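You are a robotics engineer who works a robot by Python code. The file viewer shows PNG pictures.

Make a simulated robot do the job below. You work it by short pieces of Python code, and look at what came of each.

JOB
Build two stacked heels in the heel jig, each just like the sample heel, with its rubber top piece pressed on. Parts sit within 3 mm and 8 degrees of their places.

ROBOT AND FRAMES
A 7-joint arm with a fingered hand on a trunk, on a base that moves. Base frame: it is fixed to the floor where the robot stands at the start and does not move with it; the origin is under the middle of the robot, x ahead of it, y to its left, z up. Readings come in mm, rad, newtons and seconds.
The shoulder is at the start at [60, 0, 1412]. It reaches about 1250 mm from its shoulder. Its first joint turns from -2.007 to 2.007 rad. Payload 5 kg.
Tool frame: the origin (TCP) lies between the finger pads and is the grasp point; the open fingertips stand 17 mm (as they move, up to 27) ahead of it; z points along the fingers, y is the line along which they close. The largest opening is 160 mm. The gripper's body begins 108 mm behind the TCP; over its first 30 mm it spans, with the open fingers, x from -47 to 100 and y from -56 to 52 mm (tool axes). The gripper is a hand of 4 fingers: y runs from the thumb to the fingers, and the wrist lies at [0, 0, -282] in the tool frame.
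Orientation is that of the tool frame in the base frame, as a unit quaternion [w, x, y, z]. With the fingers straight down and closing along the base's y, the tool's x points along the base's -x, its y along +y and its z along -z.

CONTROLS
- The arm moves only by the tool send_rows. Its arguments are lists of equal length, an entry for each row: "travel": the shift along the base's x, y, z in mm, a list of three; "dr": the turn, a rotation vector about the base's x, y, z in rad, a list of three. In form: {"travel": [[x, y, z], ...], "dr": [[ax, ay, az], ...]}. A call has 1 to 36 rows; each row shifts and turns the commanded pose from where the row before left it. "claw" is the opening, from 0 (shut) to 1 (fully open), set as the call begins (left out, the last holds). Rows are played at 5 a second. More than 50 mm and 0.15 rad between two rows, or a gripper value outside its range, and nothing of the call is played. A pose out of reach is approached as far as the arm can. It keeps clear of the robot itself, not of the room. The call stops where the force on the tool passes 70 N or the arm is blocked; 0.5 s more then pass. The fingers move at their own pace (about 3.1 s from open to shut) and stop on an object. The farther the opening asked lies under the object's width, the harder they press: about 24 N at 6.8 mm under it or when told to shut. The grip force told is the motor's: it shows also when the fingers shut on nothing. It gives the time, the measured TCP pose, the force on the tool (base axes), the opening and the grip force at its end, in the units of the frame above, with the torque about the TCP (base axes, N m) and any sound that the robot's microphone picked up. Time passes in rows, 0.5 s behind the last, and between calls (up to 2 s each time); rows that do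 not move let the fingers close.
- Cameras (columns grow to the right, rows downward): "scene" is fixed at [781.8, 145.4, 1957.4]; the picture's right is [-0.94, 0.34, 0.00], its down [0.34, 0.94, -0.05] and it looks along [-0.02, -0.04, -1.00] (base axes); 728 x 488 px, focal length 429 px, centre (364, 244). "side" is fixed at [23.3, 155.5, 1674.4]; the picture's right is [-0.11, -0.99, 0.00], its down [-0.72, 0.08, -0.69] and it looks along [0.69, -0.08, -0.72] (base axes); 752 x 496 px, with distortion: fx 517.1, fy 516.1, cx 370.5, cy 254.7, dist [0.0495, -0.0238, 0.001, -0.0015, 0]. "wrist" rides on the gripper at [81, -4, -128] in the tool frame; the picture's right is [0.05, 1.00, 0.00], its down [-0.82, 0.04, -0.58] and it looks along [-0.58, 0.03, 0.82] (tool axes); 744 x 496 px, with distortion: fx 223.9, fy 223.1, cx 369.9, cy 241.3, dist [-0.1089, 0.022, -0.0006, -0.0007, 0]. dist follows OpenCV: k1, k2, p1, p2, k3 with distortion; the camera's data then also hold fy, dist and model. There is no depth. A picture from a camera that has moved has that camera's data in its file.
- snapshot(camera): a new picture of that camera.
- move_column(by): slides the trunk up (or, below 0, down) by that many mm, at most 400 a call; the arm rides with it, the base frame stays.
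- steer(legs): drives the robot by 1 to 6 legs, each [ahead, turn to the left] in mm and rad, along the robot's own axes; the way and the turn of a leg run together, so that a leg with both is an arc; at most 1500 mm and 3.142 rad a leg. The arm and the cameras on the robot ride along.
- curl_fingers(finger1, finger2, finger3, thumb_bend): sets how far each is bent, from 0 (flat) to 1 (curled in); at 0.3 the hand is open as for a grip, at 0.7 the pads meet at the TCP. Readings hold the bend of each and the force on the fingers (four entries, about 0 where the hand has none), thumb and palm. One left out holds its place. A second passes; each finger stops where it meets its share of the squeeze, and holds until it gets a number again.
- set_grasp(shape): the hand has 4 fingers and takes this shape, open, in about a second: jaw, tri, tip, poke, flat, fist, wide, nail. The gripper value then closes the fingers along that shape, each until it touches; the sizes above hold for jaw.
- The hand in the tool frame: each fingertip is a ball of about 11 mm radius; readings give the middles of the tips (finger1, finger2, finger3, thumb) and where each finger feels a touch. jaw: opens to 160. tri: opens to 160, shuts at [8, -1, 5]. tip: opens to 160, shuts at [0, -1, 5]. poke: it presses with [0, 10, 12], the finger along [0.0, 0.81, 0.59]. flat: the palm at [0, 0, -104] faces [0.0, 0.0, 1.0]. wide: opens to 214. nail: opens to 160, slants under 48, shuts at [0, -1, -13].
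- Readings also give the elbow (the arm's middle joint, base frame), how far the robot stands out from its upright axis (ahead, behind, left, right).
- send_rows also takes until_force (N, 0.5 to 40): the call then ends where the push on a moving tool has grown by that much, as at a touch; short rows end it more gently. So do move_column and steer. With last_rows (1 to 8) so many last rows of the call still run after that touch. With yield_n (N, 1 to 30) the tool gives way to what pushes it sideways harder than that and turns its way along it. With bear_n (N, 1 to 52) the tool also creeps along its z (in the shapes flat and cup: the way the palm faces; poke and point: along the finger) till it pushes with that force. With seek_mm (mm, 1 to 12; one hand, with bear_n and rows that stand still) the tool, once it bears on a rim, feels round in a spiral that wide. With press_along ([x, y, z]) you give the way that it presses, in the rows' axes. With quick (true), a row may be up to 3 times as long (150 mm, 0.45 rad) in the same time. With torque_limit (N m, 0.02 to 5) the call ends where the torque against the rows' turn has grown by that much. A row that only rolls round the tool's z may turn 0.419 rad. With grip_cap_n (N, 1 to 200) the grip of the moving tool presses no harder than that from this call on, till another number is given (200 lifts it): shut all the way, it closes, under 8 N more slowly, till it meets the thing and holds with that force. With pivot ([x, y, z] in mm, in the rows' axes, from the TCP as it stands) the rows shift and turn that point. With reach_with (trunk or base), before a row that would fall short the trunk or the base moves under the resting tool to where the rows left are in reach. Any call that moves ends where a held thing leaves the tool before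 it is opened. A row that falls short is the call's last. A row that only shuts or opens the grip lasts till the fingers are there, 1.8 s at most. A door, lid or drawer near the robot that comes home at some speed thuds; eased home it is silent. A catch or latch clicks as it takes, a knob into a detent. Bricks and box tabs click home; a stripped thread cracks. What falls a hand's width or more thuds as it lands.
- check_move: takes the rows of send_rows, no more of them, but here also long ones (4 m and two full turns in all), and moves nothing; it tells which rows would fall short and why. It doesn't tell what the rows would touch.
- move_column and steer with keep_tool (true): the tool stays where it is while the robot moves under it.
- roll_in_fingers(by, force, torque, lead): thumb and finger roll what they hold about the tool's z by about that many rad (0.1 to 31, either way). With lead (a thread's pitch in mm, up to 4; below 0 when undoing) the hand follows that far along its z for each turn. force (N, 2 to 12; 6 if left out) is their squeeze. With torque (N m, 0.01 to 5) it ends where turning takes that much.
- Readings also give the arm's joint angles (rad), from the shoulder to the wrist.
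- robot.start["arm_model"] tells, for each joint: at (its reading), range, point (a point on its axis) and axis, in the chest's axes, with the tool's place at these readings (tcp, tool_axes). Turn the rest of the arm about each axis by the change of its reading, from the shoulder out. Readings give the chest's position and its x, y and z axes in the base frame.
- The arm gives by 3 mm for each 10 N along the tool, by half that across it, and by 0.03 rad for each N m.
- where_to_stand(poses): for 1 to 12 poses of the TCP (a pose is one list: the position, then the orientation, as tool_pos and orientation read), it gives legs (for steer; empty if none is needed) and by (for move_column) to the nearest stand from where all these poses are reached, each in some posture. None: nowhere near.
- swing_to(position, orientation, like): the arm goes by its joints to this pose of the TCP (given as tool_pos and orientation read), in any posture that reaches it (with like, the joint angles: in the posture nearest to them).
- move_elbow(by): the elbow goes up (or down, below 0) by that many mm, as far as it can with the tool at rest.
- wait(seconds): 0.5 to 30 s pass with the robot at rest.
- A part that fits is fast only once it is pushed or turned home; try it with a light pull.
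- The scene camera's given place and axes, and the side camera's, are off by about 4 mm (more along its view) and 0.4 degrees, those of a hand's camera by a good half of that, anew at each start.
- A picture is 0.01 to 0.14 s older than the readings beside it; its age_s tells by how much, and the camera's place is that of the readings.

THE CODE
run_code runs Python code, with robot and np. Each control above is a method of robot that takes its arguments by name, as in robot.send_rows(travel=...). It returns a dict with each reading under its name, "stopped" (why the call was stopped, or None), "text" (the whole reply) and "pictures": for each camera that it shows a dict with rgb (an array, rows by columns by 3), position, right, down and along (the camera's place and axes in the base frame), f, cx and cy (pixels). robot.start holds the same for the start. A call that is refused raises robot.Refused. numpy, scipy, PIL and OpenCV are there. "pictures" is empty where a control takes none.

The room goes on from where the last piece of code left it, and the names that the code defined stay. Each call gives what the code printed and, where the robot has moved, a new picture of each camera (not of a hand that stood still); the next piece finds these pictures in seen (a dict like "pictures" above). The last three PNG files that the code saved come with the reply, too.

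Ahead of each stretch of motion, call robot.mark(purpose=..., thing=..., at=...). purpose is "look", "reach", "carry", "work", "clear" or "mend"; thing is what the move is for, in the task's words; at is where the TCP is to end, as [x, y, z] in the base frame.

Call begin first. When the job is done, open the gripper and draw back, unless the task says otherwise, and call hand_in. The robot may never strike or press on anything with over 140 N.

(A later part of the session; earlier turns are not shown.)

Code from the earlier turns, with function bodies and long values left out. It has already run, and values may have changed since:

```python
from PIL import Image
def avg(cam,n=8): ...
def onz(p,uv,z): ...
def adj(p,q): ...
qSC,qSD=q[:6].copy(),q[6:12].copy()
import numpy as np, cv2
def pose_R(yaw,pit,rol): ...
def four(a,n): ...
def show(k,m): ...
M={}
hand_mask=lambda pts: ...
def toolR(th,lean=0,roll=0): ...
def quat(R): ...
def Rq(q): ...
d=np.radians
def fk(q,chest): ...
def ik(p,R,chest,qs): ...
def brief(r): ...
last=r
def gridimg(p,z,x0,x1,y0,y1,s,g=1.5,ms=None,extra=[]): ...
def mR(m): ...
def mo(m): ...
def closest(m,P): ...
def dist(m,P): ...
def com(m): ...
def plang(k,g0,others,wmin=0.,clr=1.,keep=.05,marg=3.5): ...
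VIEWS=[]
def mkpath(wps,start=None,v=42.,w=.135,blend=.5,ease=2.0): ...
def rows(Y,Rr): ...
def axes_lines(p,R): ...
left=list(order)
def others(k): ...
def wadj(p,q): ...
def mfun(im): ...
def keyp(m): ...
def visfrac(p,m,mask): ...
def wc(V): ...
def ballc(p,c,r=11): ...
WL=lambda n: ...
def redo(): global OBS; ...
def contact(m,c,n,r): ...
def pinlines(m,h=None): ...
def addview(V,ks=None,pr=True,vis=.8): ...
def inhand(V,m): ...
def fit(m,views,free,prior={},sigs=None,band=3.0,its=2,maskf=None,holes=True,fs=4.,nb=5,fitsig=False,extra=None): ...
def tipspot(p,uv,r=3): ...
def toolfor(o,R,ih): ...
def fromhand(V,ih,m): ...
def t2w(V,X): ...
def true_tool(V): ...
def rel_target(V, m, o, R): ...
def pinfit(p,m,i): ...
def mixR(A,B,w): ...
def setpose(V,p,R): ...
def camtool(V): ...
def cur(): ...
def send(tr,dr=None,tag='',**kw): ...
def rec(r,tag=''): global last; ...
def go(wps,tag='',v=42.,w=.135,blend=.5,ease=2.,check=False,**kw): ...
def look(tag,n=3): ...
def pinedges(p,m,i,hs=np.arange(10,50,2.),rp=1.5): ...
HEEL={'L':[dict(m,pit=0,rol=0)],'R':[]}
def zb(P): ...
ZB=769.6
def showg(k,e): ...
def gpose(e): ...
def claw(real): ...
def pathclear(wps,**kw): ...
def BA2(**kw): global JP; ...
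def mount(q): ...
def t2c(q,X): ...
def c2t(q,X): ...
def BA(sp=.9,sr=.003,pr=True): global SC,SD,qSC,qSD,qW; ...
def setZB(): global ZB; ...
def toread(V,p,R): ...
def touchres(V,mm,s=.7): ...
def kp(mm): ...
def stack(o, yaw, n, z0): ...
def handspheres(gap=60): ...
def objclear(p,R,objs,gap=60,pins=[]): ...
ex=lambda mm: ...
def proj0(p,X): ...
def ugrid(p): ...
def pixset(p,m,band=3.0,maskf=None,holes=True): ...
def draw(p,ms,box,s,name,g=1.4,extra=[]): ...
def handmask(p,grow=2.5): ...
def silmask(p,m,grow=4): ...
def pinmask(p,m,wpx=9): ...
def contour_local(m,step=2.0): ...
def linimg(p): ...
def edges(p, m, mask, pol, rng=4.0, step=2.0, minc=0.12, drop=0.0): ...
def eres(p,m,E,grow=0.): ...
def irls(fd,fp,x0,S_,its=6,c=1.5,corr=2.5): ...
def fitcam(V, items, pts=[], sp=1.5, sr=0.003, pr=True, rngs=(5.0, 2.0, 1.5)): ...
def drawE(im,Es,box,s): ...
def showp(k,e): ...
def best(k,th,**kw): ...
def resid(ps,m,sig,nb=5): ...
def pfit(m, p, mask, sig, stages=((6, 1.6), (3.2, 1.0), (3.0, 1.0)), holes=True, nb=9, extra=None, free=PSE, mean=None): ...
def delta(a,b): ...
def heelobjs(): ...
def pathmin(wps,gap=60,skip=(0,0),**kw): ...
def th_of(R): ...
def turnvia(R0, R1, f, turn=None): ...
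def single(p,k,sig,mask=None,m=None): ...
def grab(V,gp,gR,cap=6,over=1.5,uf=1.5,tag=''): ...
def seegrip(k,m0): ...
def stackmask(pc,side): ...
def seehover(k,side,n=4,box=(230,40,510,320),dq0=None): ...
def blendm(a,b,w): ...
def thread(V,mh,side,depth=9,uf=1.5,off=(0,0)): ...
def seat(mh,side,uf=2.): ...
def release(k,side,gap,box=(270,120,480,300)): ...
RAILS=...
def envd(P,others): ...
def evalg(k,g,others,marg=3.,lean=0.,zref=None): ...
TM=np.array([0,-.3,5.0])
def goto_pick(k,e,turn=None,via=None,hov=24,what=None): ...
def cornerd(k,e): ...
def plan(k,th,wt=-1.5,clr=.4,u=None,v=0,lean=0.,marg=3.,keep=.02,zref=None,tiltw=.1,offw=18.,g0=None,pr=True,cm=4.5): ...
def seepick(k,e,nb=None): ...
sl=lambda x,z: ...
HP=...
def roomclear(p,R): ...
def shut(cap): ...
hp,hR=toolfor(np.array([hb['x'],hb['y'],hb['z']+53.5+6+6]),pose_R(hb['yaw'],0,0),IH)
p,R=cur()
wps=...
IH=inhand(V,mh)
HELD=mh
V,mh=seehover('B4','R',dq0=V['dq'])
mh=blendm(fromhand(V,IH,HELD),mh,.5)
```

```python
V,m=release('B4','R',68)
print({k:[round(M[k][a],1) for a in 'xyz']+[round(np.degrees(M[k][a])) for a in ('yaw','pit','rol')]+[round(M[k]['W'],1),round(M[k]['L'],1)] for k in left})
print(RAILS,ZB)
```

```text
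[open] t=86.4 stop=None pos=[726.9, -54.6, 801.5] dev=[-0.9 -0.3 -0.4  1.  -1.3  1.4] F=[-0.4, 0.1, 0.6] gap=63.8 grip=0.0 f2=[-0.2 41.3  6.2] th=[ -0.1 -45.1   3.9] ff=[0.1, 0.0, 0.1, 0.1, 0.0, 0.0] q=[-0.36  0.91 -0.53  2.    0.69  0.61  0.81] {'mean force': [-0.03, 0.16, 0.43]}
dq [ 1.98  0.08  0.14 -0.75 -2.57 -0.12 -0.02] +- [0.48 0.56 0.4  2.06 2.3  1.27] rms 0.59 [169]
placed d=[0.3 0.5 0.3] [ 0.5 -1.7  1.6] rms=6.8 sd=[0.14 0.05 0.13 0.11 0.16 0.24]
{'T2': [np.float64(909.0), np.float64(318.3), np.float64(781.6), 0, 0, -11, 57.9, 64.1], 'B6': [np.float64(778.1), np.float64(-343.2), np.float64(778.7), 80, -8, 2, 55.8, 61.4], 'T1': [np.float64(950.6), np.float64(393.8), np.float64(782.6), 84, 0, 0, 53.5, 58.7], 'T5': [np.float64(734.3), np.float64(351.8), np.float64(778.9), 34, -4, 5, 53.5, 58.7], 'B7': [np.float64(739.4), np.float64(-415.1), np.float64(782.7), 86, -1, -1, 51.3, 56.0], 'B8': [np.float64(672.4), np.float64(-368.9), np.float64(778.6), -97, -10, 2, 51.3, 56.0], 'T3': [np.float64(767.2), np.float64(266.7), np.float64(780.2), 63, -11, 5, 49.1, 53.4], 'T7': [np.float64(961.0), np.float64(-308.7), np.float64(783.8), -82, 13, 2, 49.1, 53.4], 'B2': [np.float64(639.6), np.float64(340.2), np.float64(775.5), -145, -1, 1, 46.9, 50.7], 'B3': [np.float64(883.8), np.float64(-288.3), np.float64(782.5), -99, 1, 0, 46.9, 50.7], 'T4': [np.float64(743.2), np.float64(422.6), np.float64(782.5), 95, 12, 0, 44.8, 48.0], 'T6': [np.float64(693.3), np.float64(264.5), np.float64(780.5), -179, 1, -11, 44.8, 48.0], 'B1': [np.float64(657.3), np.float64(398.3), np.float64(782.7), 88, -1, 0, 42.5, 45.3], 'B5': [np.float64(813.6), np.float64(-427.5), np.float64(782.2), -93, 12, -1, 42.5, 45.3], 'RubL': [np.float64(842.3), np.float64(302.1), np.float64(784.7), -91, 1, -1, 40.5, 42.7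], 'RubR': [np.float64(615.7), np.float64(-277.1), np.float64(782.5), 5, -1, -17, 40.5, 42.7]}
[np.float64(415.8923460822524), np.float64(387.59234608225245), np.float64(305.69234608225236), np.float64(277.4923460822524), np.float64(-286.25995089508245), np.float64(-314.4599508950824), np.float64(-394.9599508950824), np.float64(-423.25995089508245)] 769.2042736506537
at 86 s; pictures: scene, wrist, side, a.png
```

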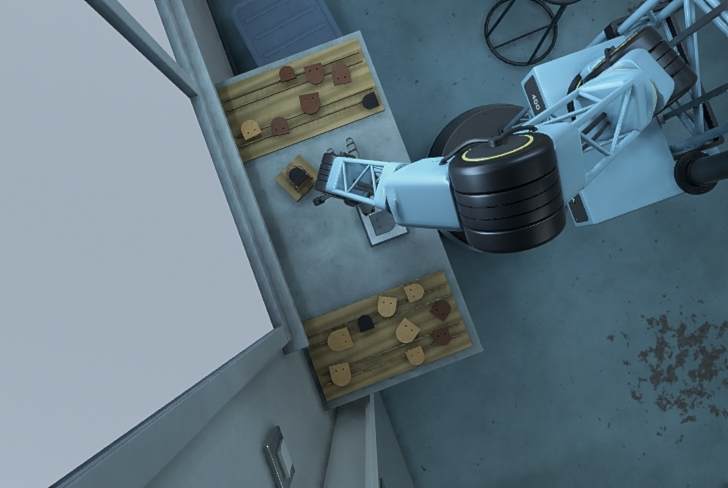

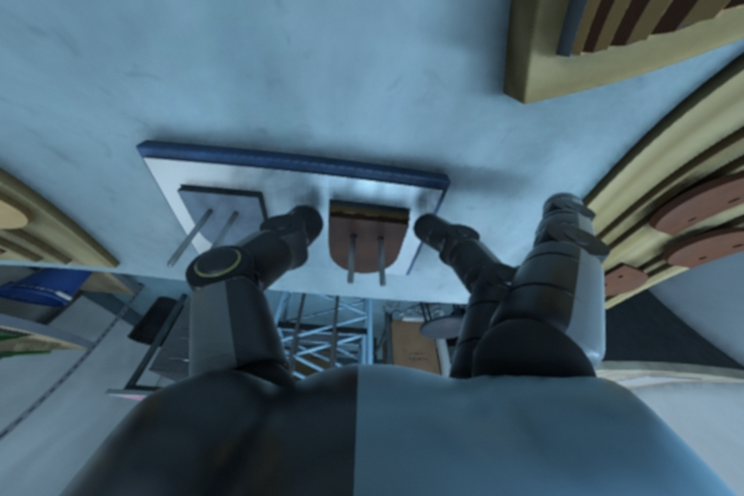

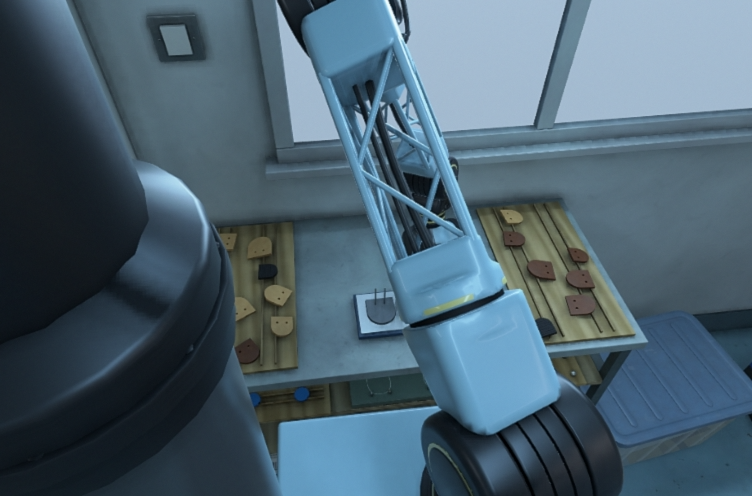

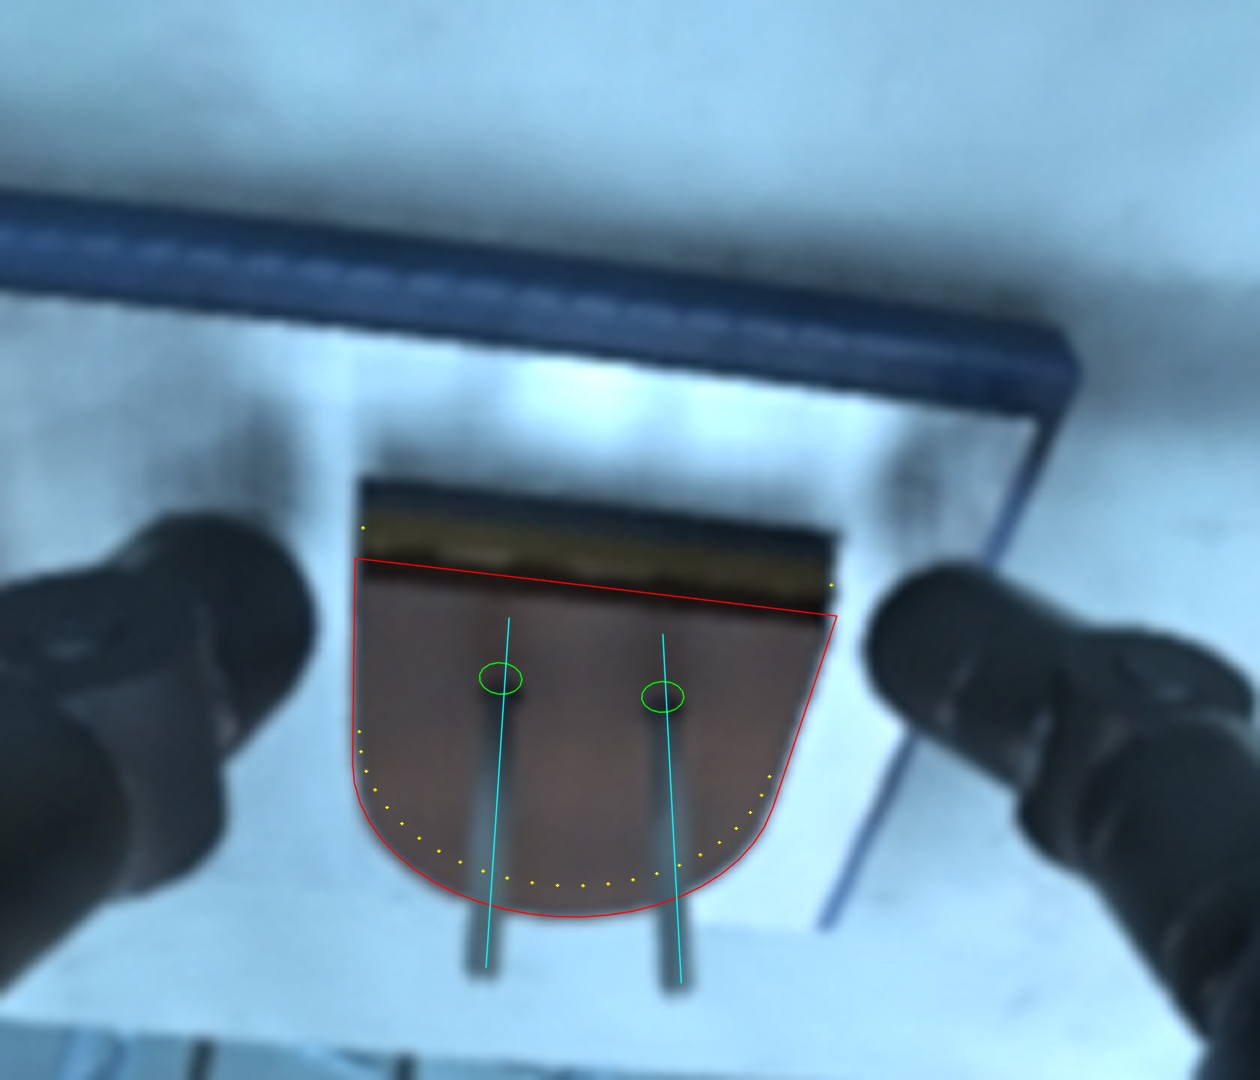

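```python
HEEL['R'][0]['x']=717.3
print(HP.min(0),HP.max(0),TM)
for ln in (0,-5,5):
    e=plan('T1',174,v=0,lean=ln); gp,gR=gpose(e); print(ln,gp.round(1),gR[:,2].round(2),roomclear(gp,gR))
```

```text
[ -62.  -90. -282.] [102. 136. -14.] [ 0.  -0.3  5. ]
T1 cost 0.6 th 174 jig -88 uvw [11.7  1.  -0.1] dir [1. 0.] ang [2. 2.] w [-1.   0.6] off 1 gap 58.7 {'board': 0.0} {'wall': 14}
0 [951.  407.7 787.6] [ 0.01  0.01 -1.  ] {'sill': np.float64(66.35667321904542), 'wall': np.float64(13.813902964442264), 'frame': np.float64(104.35459104326969), 'sample': 99}
T1 cost 1.0 th 174 jig -89 uvw [12.4  0.5  0.2] dir [ 0. -0.] ang [0. 5.] w [-0.8  1.1] off 0 gap 58.7 {'board': 0.0} {'wall': 19}
-5 [951.2 407.7 787.9] [ 0.1  -0.01 -1.  ] {'sill': np.float64(69.64118839050016), 'wall': np.float64(18.819451995940653), 'frame': np.float64(106.60011871729611), 'sample': 99}
T1 cost 0.9 th 174 jig -88 uvw [9.9 1.2 0.2] dir [ 1. -0.] ang [2. 4.] w [-0.8  1. ] off 1 gap 58.6 {'board': 0.0} {'wall': -4}
5 [951.2 407.7 787.8] [-0.08  0.01 -1.  ] {'sill': np.float64(65.78459870578446), 'wall': np.float64(-4.1499272290802764), 'frame': np.float64(97.1293448324355), 'sample': 99}
at 86 s; pictures: none, as the robot has not moved
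```

```python
k='T1'; e=plan('T1',174,v=0,lean=-4)
wps,gp=goto_pick(k,e,turn=169,via=[([750,60,880],.3),([820,230,880],.68),([900,360,868],.97)])
def chk(wps,**kw):
    Y,Rr=mkpath(wps,None,42,.135,kw.get('blend',.8),2.); tr,dr=rows(Y,Rr); 
    print(len(tr),robot.check_move(travel=tr[:36],dr=dr[:36])['text'][:400])
chk(wps)
c=pathmin(wps,gap=68,blend=.8); print(c.round().T)
```

```text
T1 cost 0.9 th 174 jig -89 uvw [9.8 1.1 0.2] dir [ 0. -0.] ang [2. 4.] w [-0.9  1. ] off 1 gap 58.7 {'board': 0.0} {'wall': 20}
rows 28 sample 31.0 heels [  5.   9.  23.  23. 298. 320. 319. 317.] 17.0 room 21.0
28 every row is in reach
fingertips at the last pose, as now bent (base frame): [[931.0, 533.0, 823.0], [953.0, 449.0, 806.0], [990.0, 525.0, 826.0], [944.0, 363.0, 807.0]]
rows 28 sample 31.0 heels [  6.   9.  24.  24. 298. 320. 319. 317.] 17.0 room 21.0
[[ 61.  63.  71.  69.  47.  31.  38.  57.  65.  81. 100. 128. 160. 196. 233. 270. 302. 311. 318. 326. 334. 342. 351. 363. 379. 403. 423. 425. 424.]
 [  6.   9.  24.  24.  25.  18.  17.  21.  23.  29.  38.  49.  61.  75.  89. 104. 117. 131. 147. 164. 181. 200. 220. 242. 267. 298. 320. 319. 317.]
 [123. 123. 122. 124. 124. 127. 131. 126. 113. 102.  91.  82.  76.  71.  60.  50.  44.  40.  38.  34.  54.  55.  55.  56.  56.  43.  27.  22.  21.]]
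at 86 s; pictures: scene, wrist, side
```

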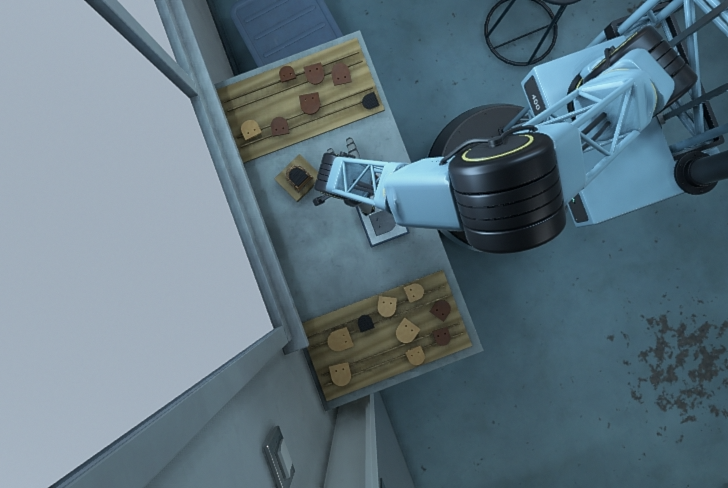

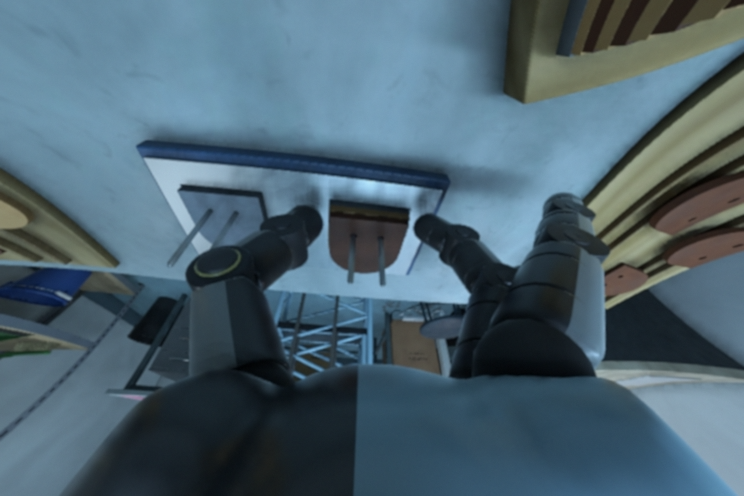

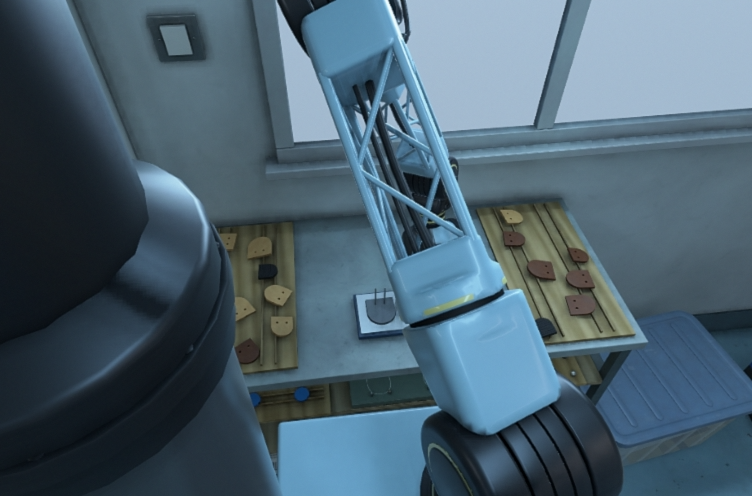

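```python
robot.mark(purpose='reach',thing='third lift (tan) for the right heel',at=gp.round().tolist())
r=go(wps,'to T1',blend=.8,claw=claw(e['gap']+7))
V=seepick(k,e); e=plan(k,174,g0=e['g'],lean=-4)
```

```text
[to T1] t=92.4 stop=None pos=[951.7, 408.2, 813.1] dev=[ 2.9  0.4  1.4  1.5  6.1 -3.8] F=[2.1, -0.9, 1.3] gap=61.5 grip=0.0 f2=[ 0.2 40.8  5.6] th=[ -0.3 -44.4   3.7] ff=[2.5, 0.0, 0.0, 0.0, 0.0, 0.1] q=[-0.45  1.12  0.11  1.2  -0.2   0.77 -0.82] {'touch': [[39.0, 121.5, -22.9], None, None, None]}
T1 d=[ 2.1  2.4 -3.7] [ 0.4 -0.1  2.5] rms=2.7 sd=[0.29 0.09 0.54 0.21 0.37 0.37]
jig shift [-0.09  0.14 -0.37]
dq [-0.58 -1.48  1.48 -3.27 -1.13  0.65] mount [ 0.06  0.8  -0.93]
ZB 768.9 B2 774.9
T1 cost 3.0 th 174 jig -89 uvw [10.6  0.5  1.1] dir [-0. -0.] ang [ 0. 11.] w [0. 2.] off 0 gap 58.5 {'board': -0.0} {'wall': 18}
at 92 s; pictures: scene, wrist, side, a.png
```

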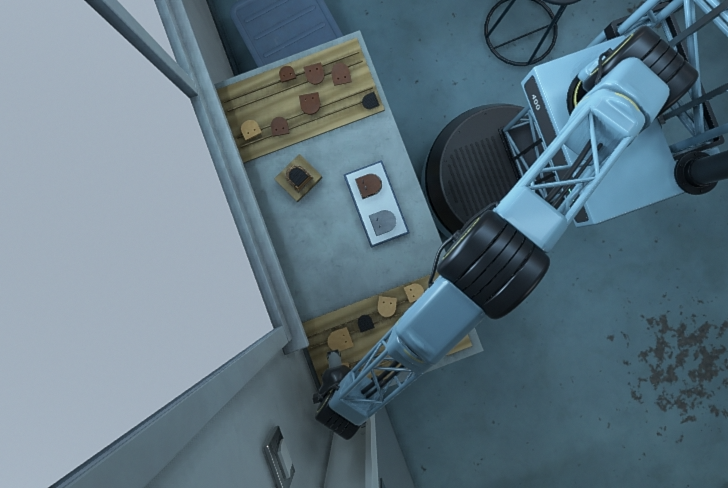

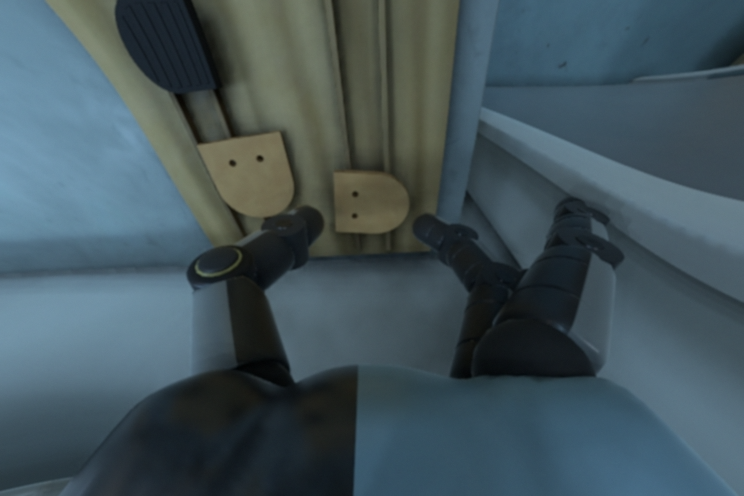

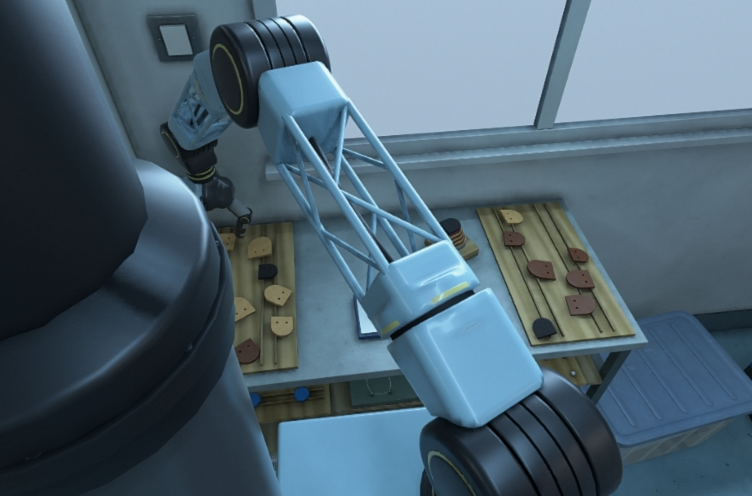

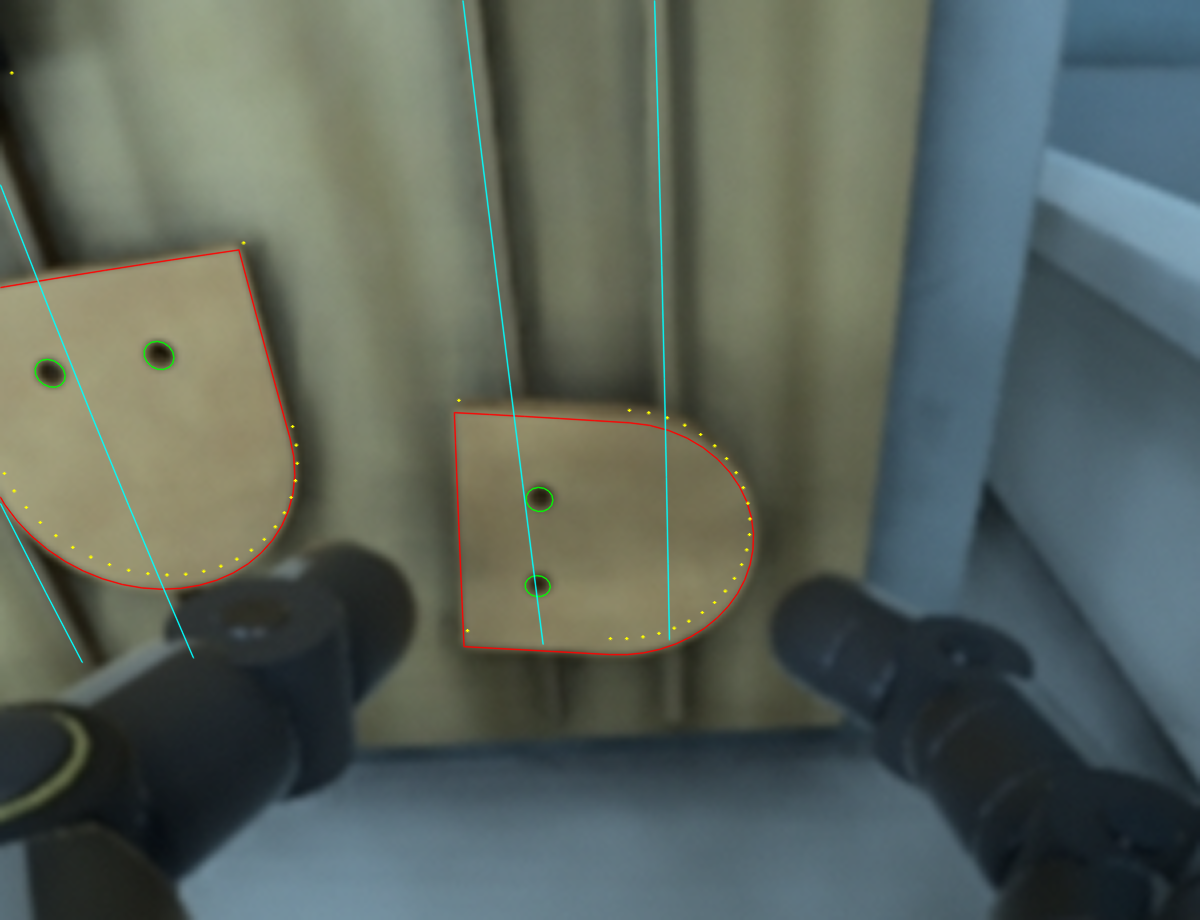

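```python
p,R=cur(); print('touch at',(p+R@np.array(last['touch'][0])).round(1)); print(np.array(last['fingertips']))
print([(p+R@np.array(f)).round() for f in last['fingertips']])
S1=avg('scene',3)
def big(pic,box,s,name,g=1.3):
    src=pic['flt'] if 'flt' in pic else pic['rgb'].astype(np.float32)
    Image.fromarray(cv2.resize(np.clip(src[box[1]:box[3],box[0]:box[2]]*g,0,255).astype(np.uint8),None,fx=s,fy=s,interpolation=cv2.INTER_CUBIC)).save(name)
big(V,(400,0,744,420),3,'a.png',1.5)
big(robot.start['pictures']['scene'],(240,300,520,488),4,'b.png',1.5)
print([ (v['tag']) for v in VIEWS])
```

```text
touch at [923.2 533.  832.4]
[[ 30.2 126.4 -16.5]
 [  0.2  40.8   5.6]
 [-29.9 123.4 -14.8]
 [ -0.3 -44.4   3.7]]
[array([933., 537., 827.]), array([955., 448., 807.]), array([992., 527., 830.]), array([946., 364., 808.])]
['start2', 'overjig', 'BaseL', 'start', 'BaseL_grip', 'BaseL_hover', 'BaseL_h2', 'BaseL_h3', 'BaseL_h4', 'BaseL_rel', 'BaseR', 'BaseR_grip', 'drop', 'BaseR2', 'BaseR2_grip', 'BaseR_hover', 'BaseR_h2', 'BaseR_rel', 'T8', 'T8_grip', 'T8_grip', 'T8_hover', 'T8_hover', 'T8_rel', 'B4', 'B4b', 'B4_grip', 'B4_grip', 'B4_hover', 'B4_hover', 'B4_rel', 'T1']
at 92 s; pictures: a.png, b.png
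```

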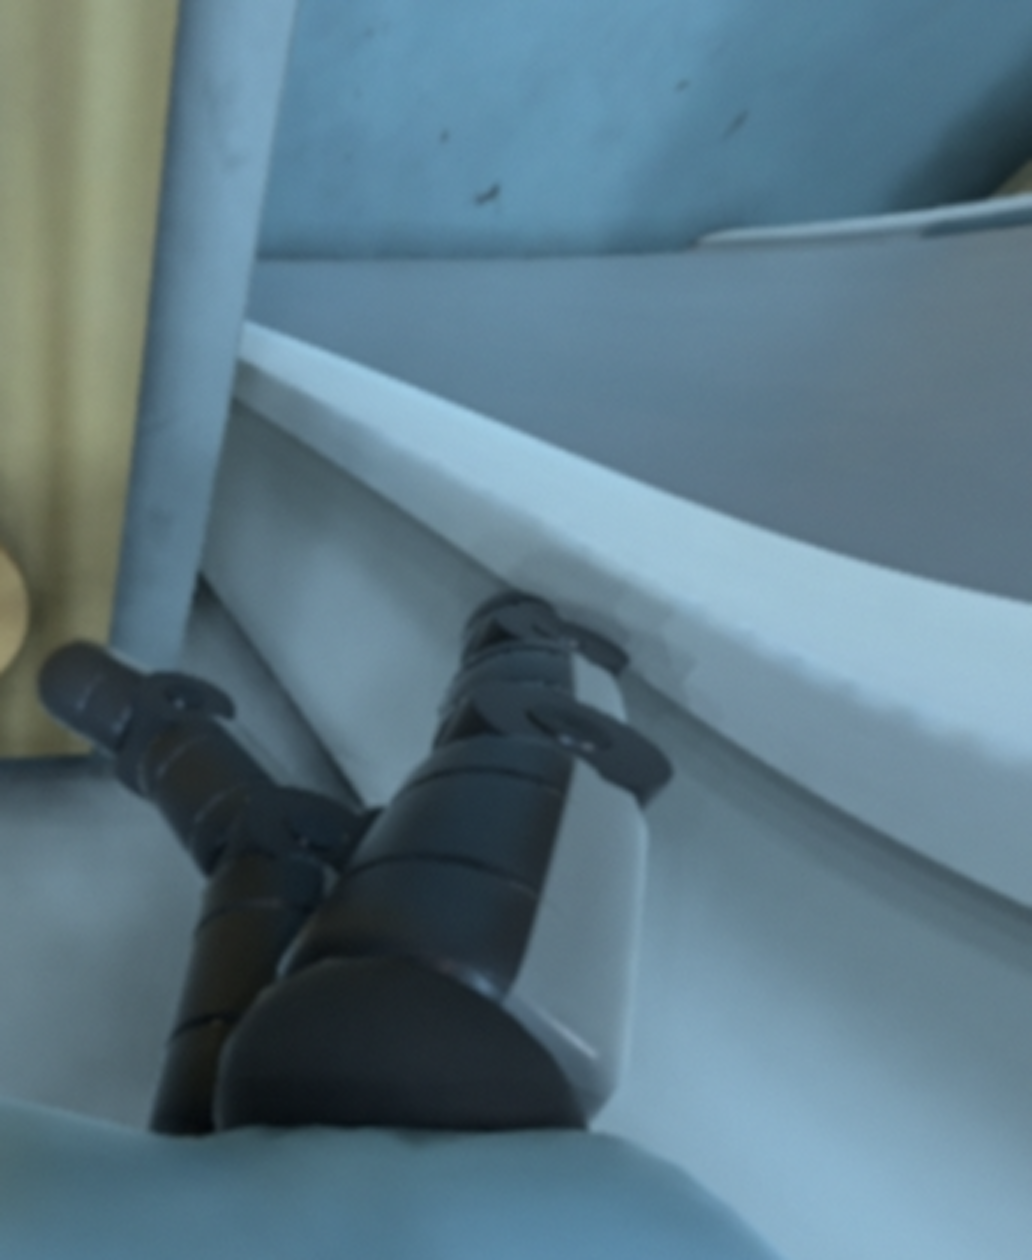

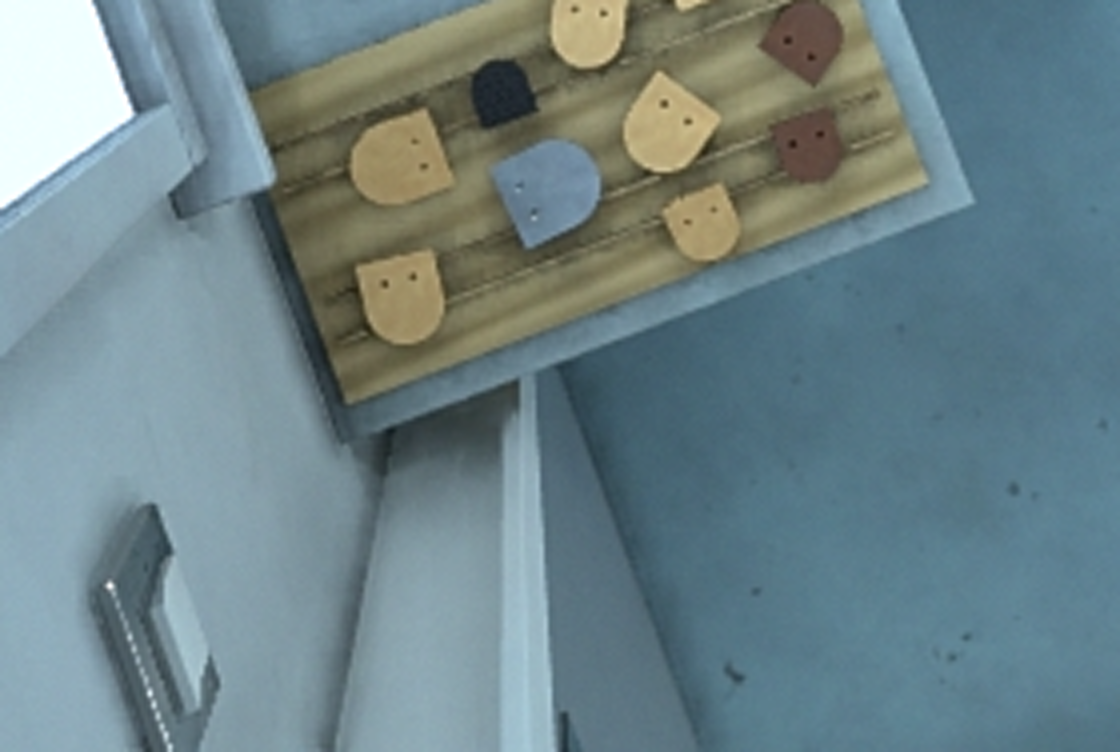

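```python
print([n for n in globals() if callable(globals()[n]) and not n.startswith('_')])
sc=adj(S1,qSC); pc=wc(V)
def ray(p,uv):
    K=np.array([[p['f'],0,p['cx']],[0,p.get('fy',p['f']),p['cy']],[0,0,1.]]); D=np.array(p.get('dist',[0]*5),float)
    x=cv2.undistortPointsIter(np.array([[uv]],float),K,D,None,None,(3,100,1e-9))[0,0]
    v=np.array(p['along'])+x[0]*np.array(p['right'])+x[1]*np.array(p['down']); return np.array(p['position']),v/np.linalg.norm(v)
def x2(a,b):
    s=np.linalg.solve(np.c_[a[1][:2],-b[1][:2]],(b[0]-a[0])[:2]); return a[0][:2]+s[0]*a[1][:2]
for name,us,uw in [('front corner',(545,700),(900,572)),('rear lip',(528,700),(900,735)),('lip root',(502,700),(900,835)),('wall corner',(342,700),(300,720))]:
    a=ray(sc,(240+us[0]/4,300+us[1]/4)); b=ray(pc,(400+uw[0]/3,uw[1]/3)); print(name,x2(a,b).round())
for uv in [(560,370),(690,740)]:
    o,v=ray(sc,(240+uv[0]/4,300+uv[1]/4)); print('floor',(o-v*o[2]/v[2]).round())
show('T1',M['T1']); show('T2',M['T2']); print(ZB)
```

```text
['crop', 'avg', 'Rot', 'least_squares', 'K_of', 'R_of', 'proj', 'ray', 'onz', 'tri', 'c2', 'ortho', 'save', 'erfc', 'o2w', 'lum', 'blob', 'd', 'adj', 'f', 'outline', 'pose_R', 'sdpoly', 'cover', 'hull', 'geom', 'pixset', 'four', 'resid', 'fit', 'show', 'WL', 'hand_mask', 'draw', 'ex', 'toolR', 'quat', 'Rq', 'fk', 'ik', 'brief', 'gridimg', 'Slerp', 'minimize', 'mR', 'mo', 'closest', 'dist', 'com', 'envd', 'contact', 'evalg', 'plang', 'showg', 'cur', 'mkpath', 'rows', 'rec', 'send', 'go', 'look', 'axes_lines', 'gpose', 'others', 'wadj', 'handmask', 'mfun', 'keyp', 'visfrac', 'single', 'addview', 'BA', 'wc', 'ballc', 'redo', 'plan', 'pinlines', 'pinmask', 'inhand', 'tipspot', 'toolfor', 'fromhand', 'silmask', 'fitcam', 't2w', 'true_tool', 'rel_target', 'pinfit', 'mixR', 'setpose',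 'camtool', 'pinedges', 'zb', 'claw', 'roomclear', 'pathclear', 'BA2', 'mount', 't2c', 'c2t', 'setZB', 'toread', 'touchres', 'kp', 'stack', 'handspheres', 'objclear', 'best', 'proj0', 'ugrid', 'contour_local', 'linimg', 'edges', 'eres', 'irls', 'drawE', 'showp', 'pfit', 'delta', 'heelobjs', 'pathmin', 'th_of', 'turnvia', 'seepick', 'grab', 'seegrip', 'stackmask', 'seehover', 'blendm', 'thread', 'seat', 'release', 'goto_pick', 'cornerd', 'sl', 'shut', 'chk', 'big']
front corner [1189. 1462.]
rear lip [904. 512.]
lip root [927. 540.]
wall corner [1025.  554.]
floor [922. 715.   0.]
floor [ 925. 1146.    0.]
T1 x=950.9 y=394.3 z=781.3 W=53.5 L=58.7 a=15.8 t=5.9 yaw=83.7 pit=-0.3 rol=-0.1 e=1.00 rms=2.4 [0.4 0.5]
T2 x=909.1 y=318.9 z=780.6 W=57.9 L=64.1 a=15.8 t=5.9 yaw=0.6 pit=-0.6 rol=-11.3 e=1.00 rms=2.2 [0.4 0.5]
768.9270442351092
at 92 s; pictures: none, as the robot has not moved
```

```python
import linecache
fn=onz.__code__.co_filename; src=''.join(linecache.getlines(fn)); i=src.find('def ray')
exec(src[i:src.find('def onz')])
_roomclear=roomclear
def roomclear(p,R):
    o=_roomclear(p,R); P=p+HP@R.T
    box=lambda lo,hi: np.linalg.norm(np.maximum(np.maximum(np.array(lo)-P,P-np.array(hi)),0),axis=1).min()
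    o['lip']=box([895,510,0],[923,1500,2000]); o['cab']=box([923,540,0],[1100,1500,2000]); return o
g=e['g'].copy(); g[3]-=d(3.5); g[2]-=.2
e=evalg(k,g,others(k)); e=evalg(k,g,others(k),lean=-3.); showp(k,e)
# keep the pinch line through the apex's normal
for dv in(-1.5,0,1.5):
    g2=g.copy(); g2[1]+=dv; showp(k,evalg(k,g2,others(k),lean=-3.))
print(last['force'],last['finger forces'])
```

```text
T1 cost 0.0 th 170 jig 267 uvw [10.6  0.5  0.9] dir [-4. -0.] ang [ 0. 11.] w [-0.2  1.8] off 1 gap 58.7 {'board': -0.2} {'wall': 9, 'lip': 4, 'cab': 0}
T1 cost 0.0 th 170 jig 267 uvw [10.6 -1.   0.9] dir [-4. -0.] ang [ 1. 11.] w [-0.2  1.8] off 0 gap 58.5 {'board': -0.1} {'wall': 8, 'lip': 5, 'cab': 0}
T1 cost 0.0 th 170 jig 267 uvw [10.6  0.5  0.9] dir [-4. -0.] ang [ 0. 11.] w [-0.2  1.8] off 1 gap 58.7 {'board': -0.2} {'wall': 9, 'lip': 4, 'cab': 0}
T1 cost 0.0 th 170 jig 267 uvw [10.6  2.   0.9] dir [-4. -0.] ang [ 4. 11.] w [-0.2  1.8] off 2 gap 58.7 {'board': -0.2} {'wall': 11, 'lip': 2, 'cab': 0}
[2.1, -0.9, 1.3] [2.5, 0.0, 0.0, 0.0, 0.0, 0.1]
at 92 s; pictures: none, as the robot has not moved
```

```python
g2=g.copy(); g2[3]+=d(.5); g2[1]-=.5; e=evalg(k,g2,others(k),lean=-3.); showp(k,e); gp,gR=gpose(e)
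tp,tR=toread(V,gp,gR); print(tp,th_of(tR),cur()[0],th_of(cur()[1]))
r=go([(tp+tR[:,2]*-8,tR)],'down T1',v=8,ease=.3,blend=.2)
ok=grab(V,gp,gR,cap=7,over=1.5,uf=1.5,tag='T1') if max(last['finger forces'])<1 else False
if ok: V,HELD,IH=seegrip(k,M[k])
```

```text
T1 cost 0.0 th 171 jig 268 uvw [10.6  0.   0.9] dir [-3. -0.] ang [ 1. 10.] w [-0.2  1.8] off 0 gap 58.6 {'board': -0.2} {'wall': 10, 'lip': 3, 'cab': 0}
[952.79 409.93 785.67] 170.5519314959138 [950.52 407.91 812.05] 173.79886214187601
[down T1] t=93.5 stop=None pos=[948.8, 409.8, 794.0] dev=[-3.6 -0.1  0.3 -6.3 -0.6 -1.7] F=[0.1, 0.3, -0.2] gap=61.5 grip=0.1 f2=[ 0.2 40.8  5.6] th=[ -0.3 -44.4   3.7] ff=[0.0, 0.0, 0.0, 0.0, 0.1, 0.0] q=[-0.46  1.15  0.11  1.17 -0.18  0.78 -0.78] {}
[down T1] t=94.7 stop=stopped in row 3: the force on the tool changed by as much a pos=[954.0, 411.1, 786.7] dev=[ 1.3  1.2  0.1  1.6 -1.3  0.5] F=[0.1, -0.2, 1.8] gap=61.9 grip=0.0 f2=[ 0.2 40.8  5.6] th=[ -0.3 -44.4   3.7] ff=[0.0, 0.1, 0.0, 0.1, 1.2, 0.0] q=[-0.45  1.17  0.11  1.16 -0.18  0.78 -0.79] {'touch': [None, None, None, [8.6, -49.2, 17.4]]}
   stopped 1.0 mm over the plan
[close] t=96.0 stop=None pos=[953.0, 409.8, 788.3] dev=[-0.1 -0.5  1.6  1.3  1.1 -1.7] F=[-0.5, 0.2, 0.4] gap=53.7 grip=6.6 f2=[-0.4 37.5  6. ] th=[ -0.5 -39.9   4.2] ff=[0.0, 6.4, 0.1, 0.0, 7.5, 0.0] q=[-0.45  1.17  0.11  1.15 -0.18  0.78 -0.79] {'mean force': [-0.47, -0.54, 1.19], 'touch': [None, [-0.3, 28.4, 5.5], None, [1.8, -32.8, 8.5]]}
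   touch angles [-3, 31]
T1 d=[ 0.2 -0.   1.9] [-0.   0.   0.3] rms=2.3 sd=[0.22 0.08 0.37 0.19 0.33 0.31]
   in hand [ -0.27 -14.16   5.79] touch in part [array([42.5, -2.3,  0.3]), array([-18.5,   2.9,  -2.8])]
at 96 s; pictures: scene, wrist, side, a.png
```

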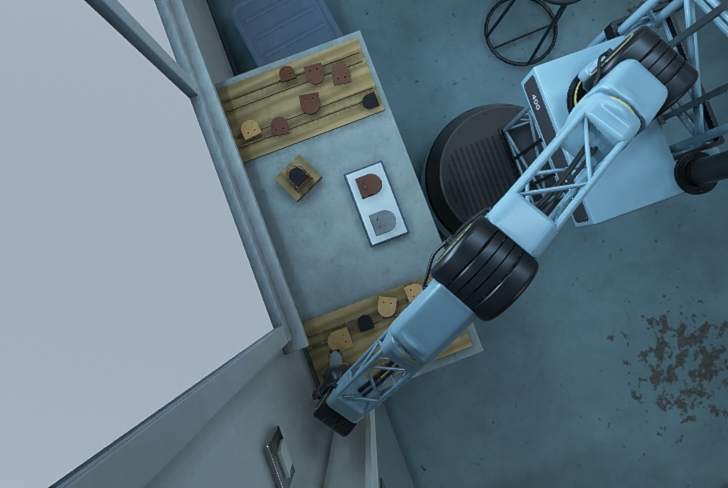

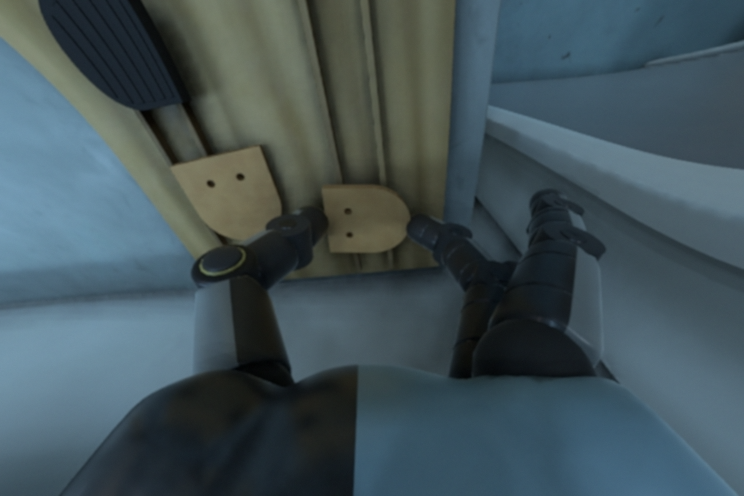

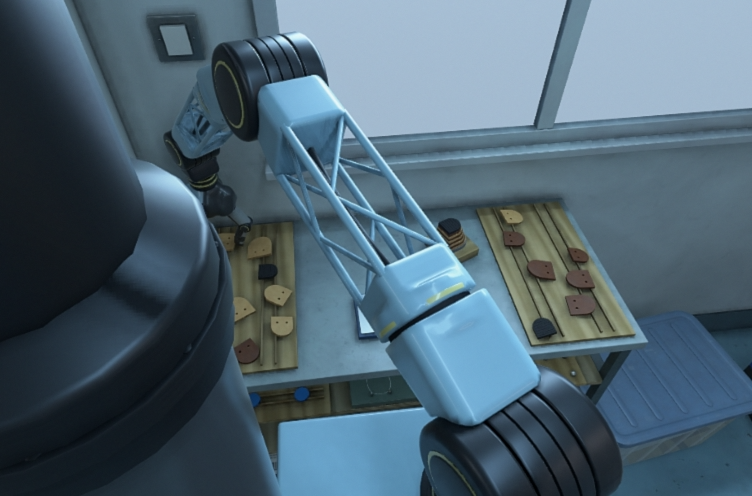

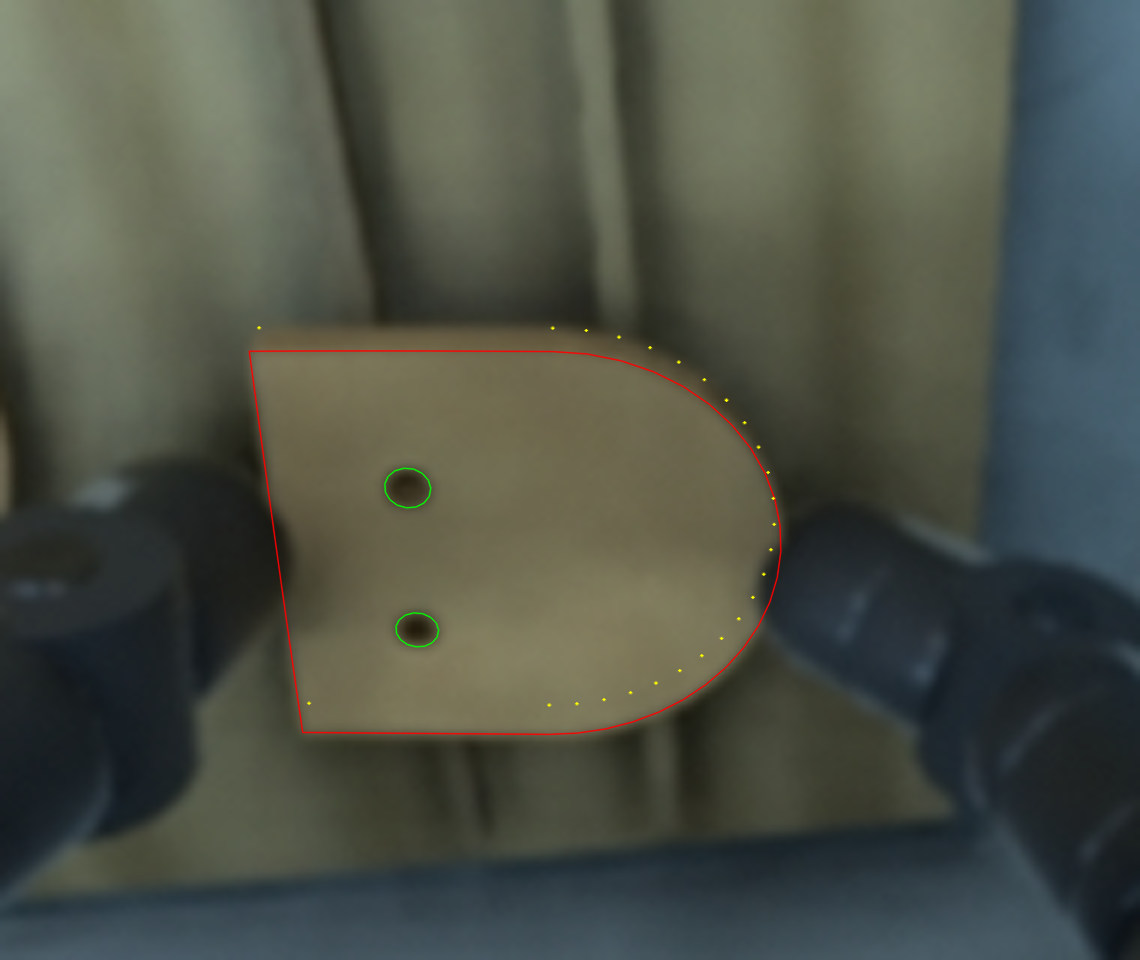

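```python
print(np.array(last['fingertips']))
def goto_place(side,IH,first,via,turn=None,up=10,hov=22):
    hb=HEEL[side][0]; hp,hR=toolfor(np.array([hb['x'],hb['y'],hb['z']+54+6+up]),pose_R(hb['yaw'],0,0),IH); p,R=cur()
    wps=[(p+np.array(a,float),R) for a in first]+[(np.array(q,float),turnvia(R,hR,f,turn)) for q,f in via]+[(hp+[0,0,hov],hR),(hp,hR)]
    print('hover',hp.round(1),round(th_of(hR),1),hR[:,2].round(2)); return wps,hp
wps,hp=goto_place('R',IH,[(-2,-8,16),(-8,-28,36),(-45,-45,62)],[([850,290,872],.12),([790,150,880],.5),([735,20,884],.9)],turn=97)
Y,Rr=mkpath(wps,None,42,.135,.6,2.)
for y,r in list(zip(Y,Rr.as_matrix()))[:12]:
    f1=y+r@np.array([30,108,-15]); print(y.round(),round(th_of(r)),f1.round(),{a:round(float(v)) for a,v in roomclear(y,r).items() if v<60})
c=pathmin(wps,gap=58,blend=.6); chk(wps,blend=.6)
```

```text
[[ 30.7 110.7  -4.2]
 [ -0.4  37.5   6. ]
 [-30.1 111.2  -4.5]
 [ -0.5 -39.9   4.2]]
hover [703.  -55.2 859.1] -92.2 [ 0.    0.06 -1.  ]
[953. 410. 787.] 170 [941. 522. 802.] {'wall': 9, 'lip': 4, 'cab': 0}
[952. 405. 795.] 170 [939. 517. 809.] {'wall': 10, 'lip': 3, 'cab': 0}
[946. 390. 816.] 170 [933. 501. 830.] {'sill': 50, 'wall': 16, 'lip': 3, 'cab': 9}
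[923. 372. 839.] 171 [911. 483. 853.] {'sill': 38, 'wall': 39, 'lip': 0, 'cab': 33}
[897. 350. 854.] 173 [880. 461. 868.] {'sill': 46, 'lip': 31}
[873. 320. 863.] 178 [847. 429. 877.] {'lip': 56}
[852. 290. 871.] -177 [816. 396. 885.] {}
[838. 262. 874.] -170 [789. 363. 888.] {}
[826. 234. 875.] -163 [765. 328. 889.] {}
[814. 206. 877.] -156 [742. 292. 891.] {}
[802. 178. 878.] -148 [719. 254. 892.] {}
[791. 151. 880.] -141 [699. 216. 894.] {}
rows 20 sample 97.0 heels [317. 314. 303. 284.  54.  39.  26.  21.] 29.0 room 0.0
20 every row is in reach
fingertips at the last pose, as now bent (base frame): [[592.0, -82.0, 862.0], [667.0, -54.0, 854.0], [594.0, -22.0, 866.0], [744.0, -57.0, 856.0]]
at 96 s; pictures: scene, wrist, side
```

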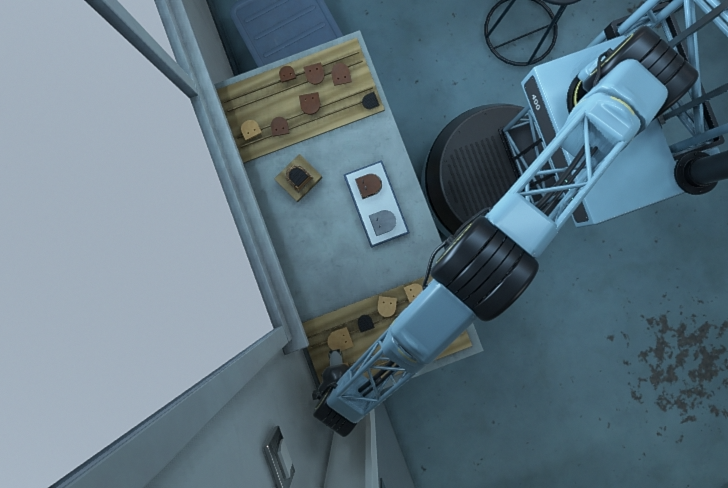

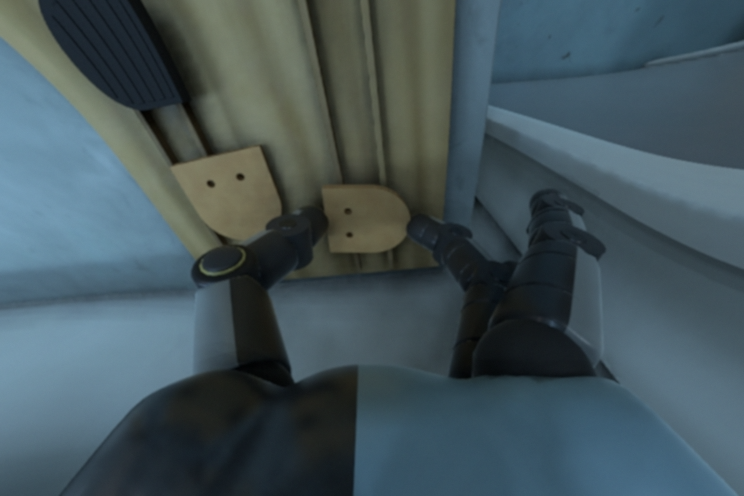

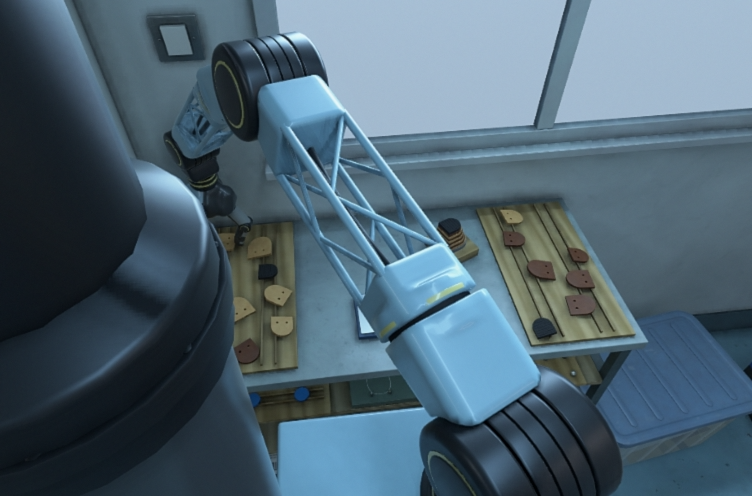

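```python
wps,hp=goto_place('R',IH,[(0,-6,16),(-1,-42,38),(-42,-66,62)],[([850,285,872],.12),([790,150,880],.5),([730,20,884],.9)],turn=97)
Y,Rr=mkpath(wps,None,42,.135,.5,2.)
for y,r in list(zip(Y,Rr.as_matrix()))[:7]:
    f1=y+r@np.array([30,111,-5]); print(y.round(),round(th_of(r)),f1.round(),{a:round(float(v)) for a,v in roomclear(y,r).items() if v<60})
robot.mark(purpose='carry',thing='third lift (tan) to the right heel',at=[703,-55,807])
r=go(wps,'carry T1',blend=.5); left.remove(k)
V,mh=seehover(k,'R')
```

```text
hover [703.  -55.2 859.1] -92.2 [ 0.    0.06 -1.  ]
[953. 410. 787.] 170 [942. 525. 792.] {'wall': 9, 'lip': 4, 'cab': 0}
[953. 406. 795.] 170 [942. 521. 799.] {'wall': 9, 'lip': 4, 'cab': 0}
[953. 388. 813.] 170 [941. 502. 818.] {'sill': 47, 'wall': 10, 'lip': 8, 'cab': 11}
[940. 361. 833.] 170 [928. 476. 837.] {'sill': 22, 'wall': 23, 'frame': 59, 'lip': 8, 'cab': 38}
[910. 342. 849.] 171 [897. 456. 853.] {'sill': 33, 'wall': 55, 'lip': 28}
[882. 316. 860.] 176 [859. 428. 864.] {'sill': 55}
[855. 289. 870.] -178 [821. 399. 874.] {}
[carry T1] t=100.5 stop=None pos=[704.2, -56.7, 859.6] dev=[ 1.2 -1.5  0.5 -0.7  6.1  0.4] F=[-0.5, 0.1, 0.0] gap=53.6 grip=7.4 f2=[-0.4 37.5  6. ] th=[ -0.5 -39.9   4.2] ff=[0.0, 6.5, 0.0, 0.0, 6.3, 0.0] q=[ 0.6   0.72  0.54  2.21 -0.79  0.42 -2.53] {'touch': [None, [-0.2, 27.1, 6.0], None, [1.6, -29.3, 5.8]]}
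dq [ 1.23 -1.57 -0.02 -3.2  -0.59  0.55  0.08] +- [0.6  0.62 0.73 2.26 2.68 0.74] rms 0.43 [175]
held d=[-0.   0.7 -1.1] [-0.1  0.3 -0.7] rms=5.7 sd=[0.04 0.15 0.24 0.14 0.31 0.23]
held x=718.8 y=-56.8 z=852.1 W=53.5 L=58.7 a=15.8 t=5.9 yaw=-179.2 pit=0.2 rol=-0.5 e=1.00 rms=5.7 [0.4 0.5]
at 101 s; pictures: scene, wrist, side, a.png
```

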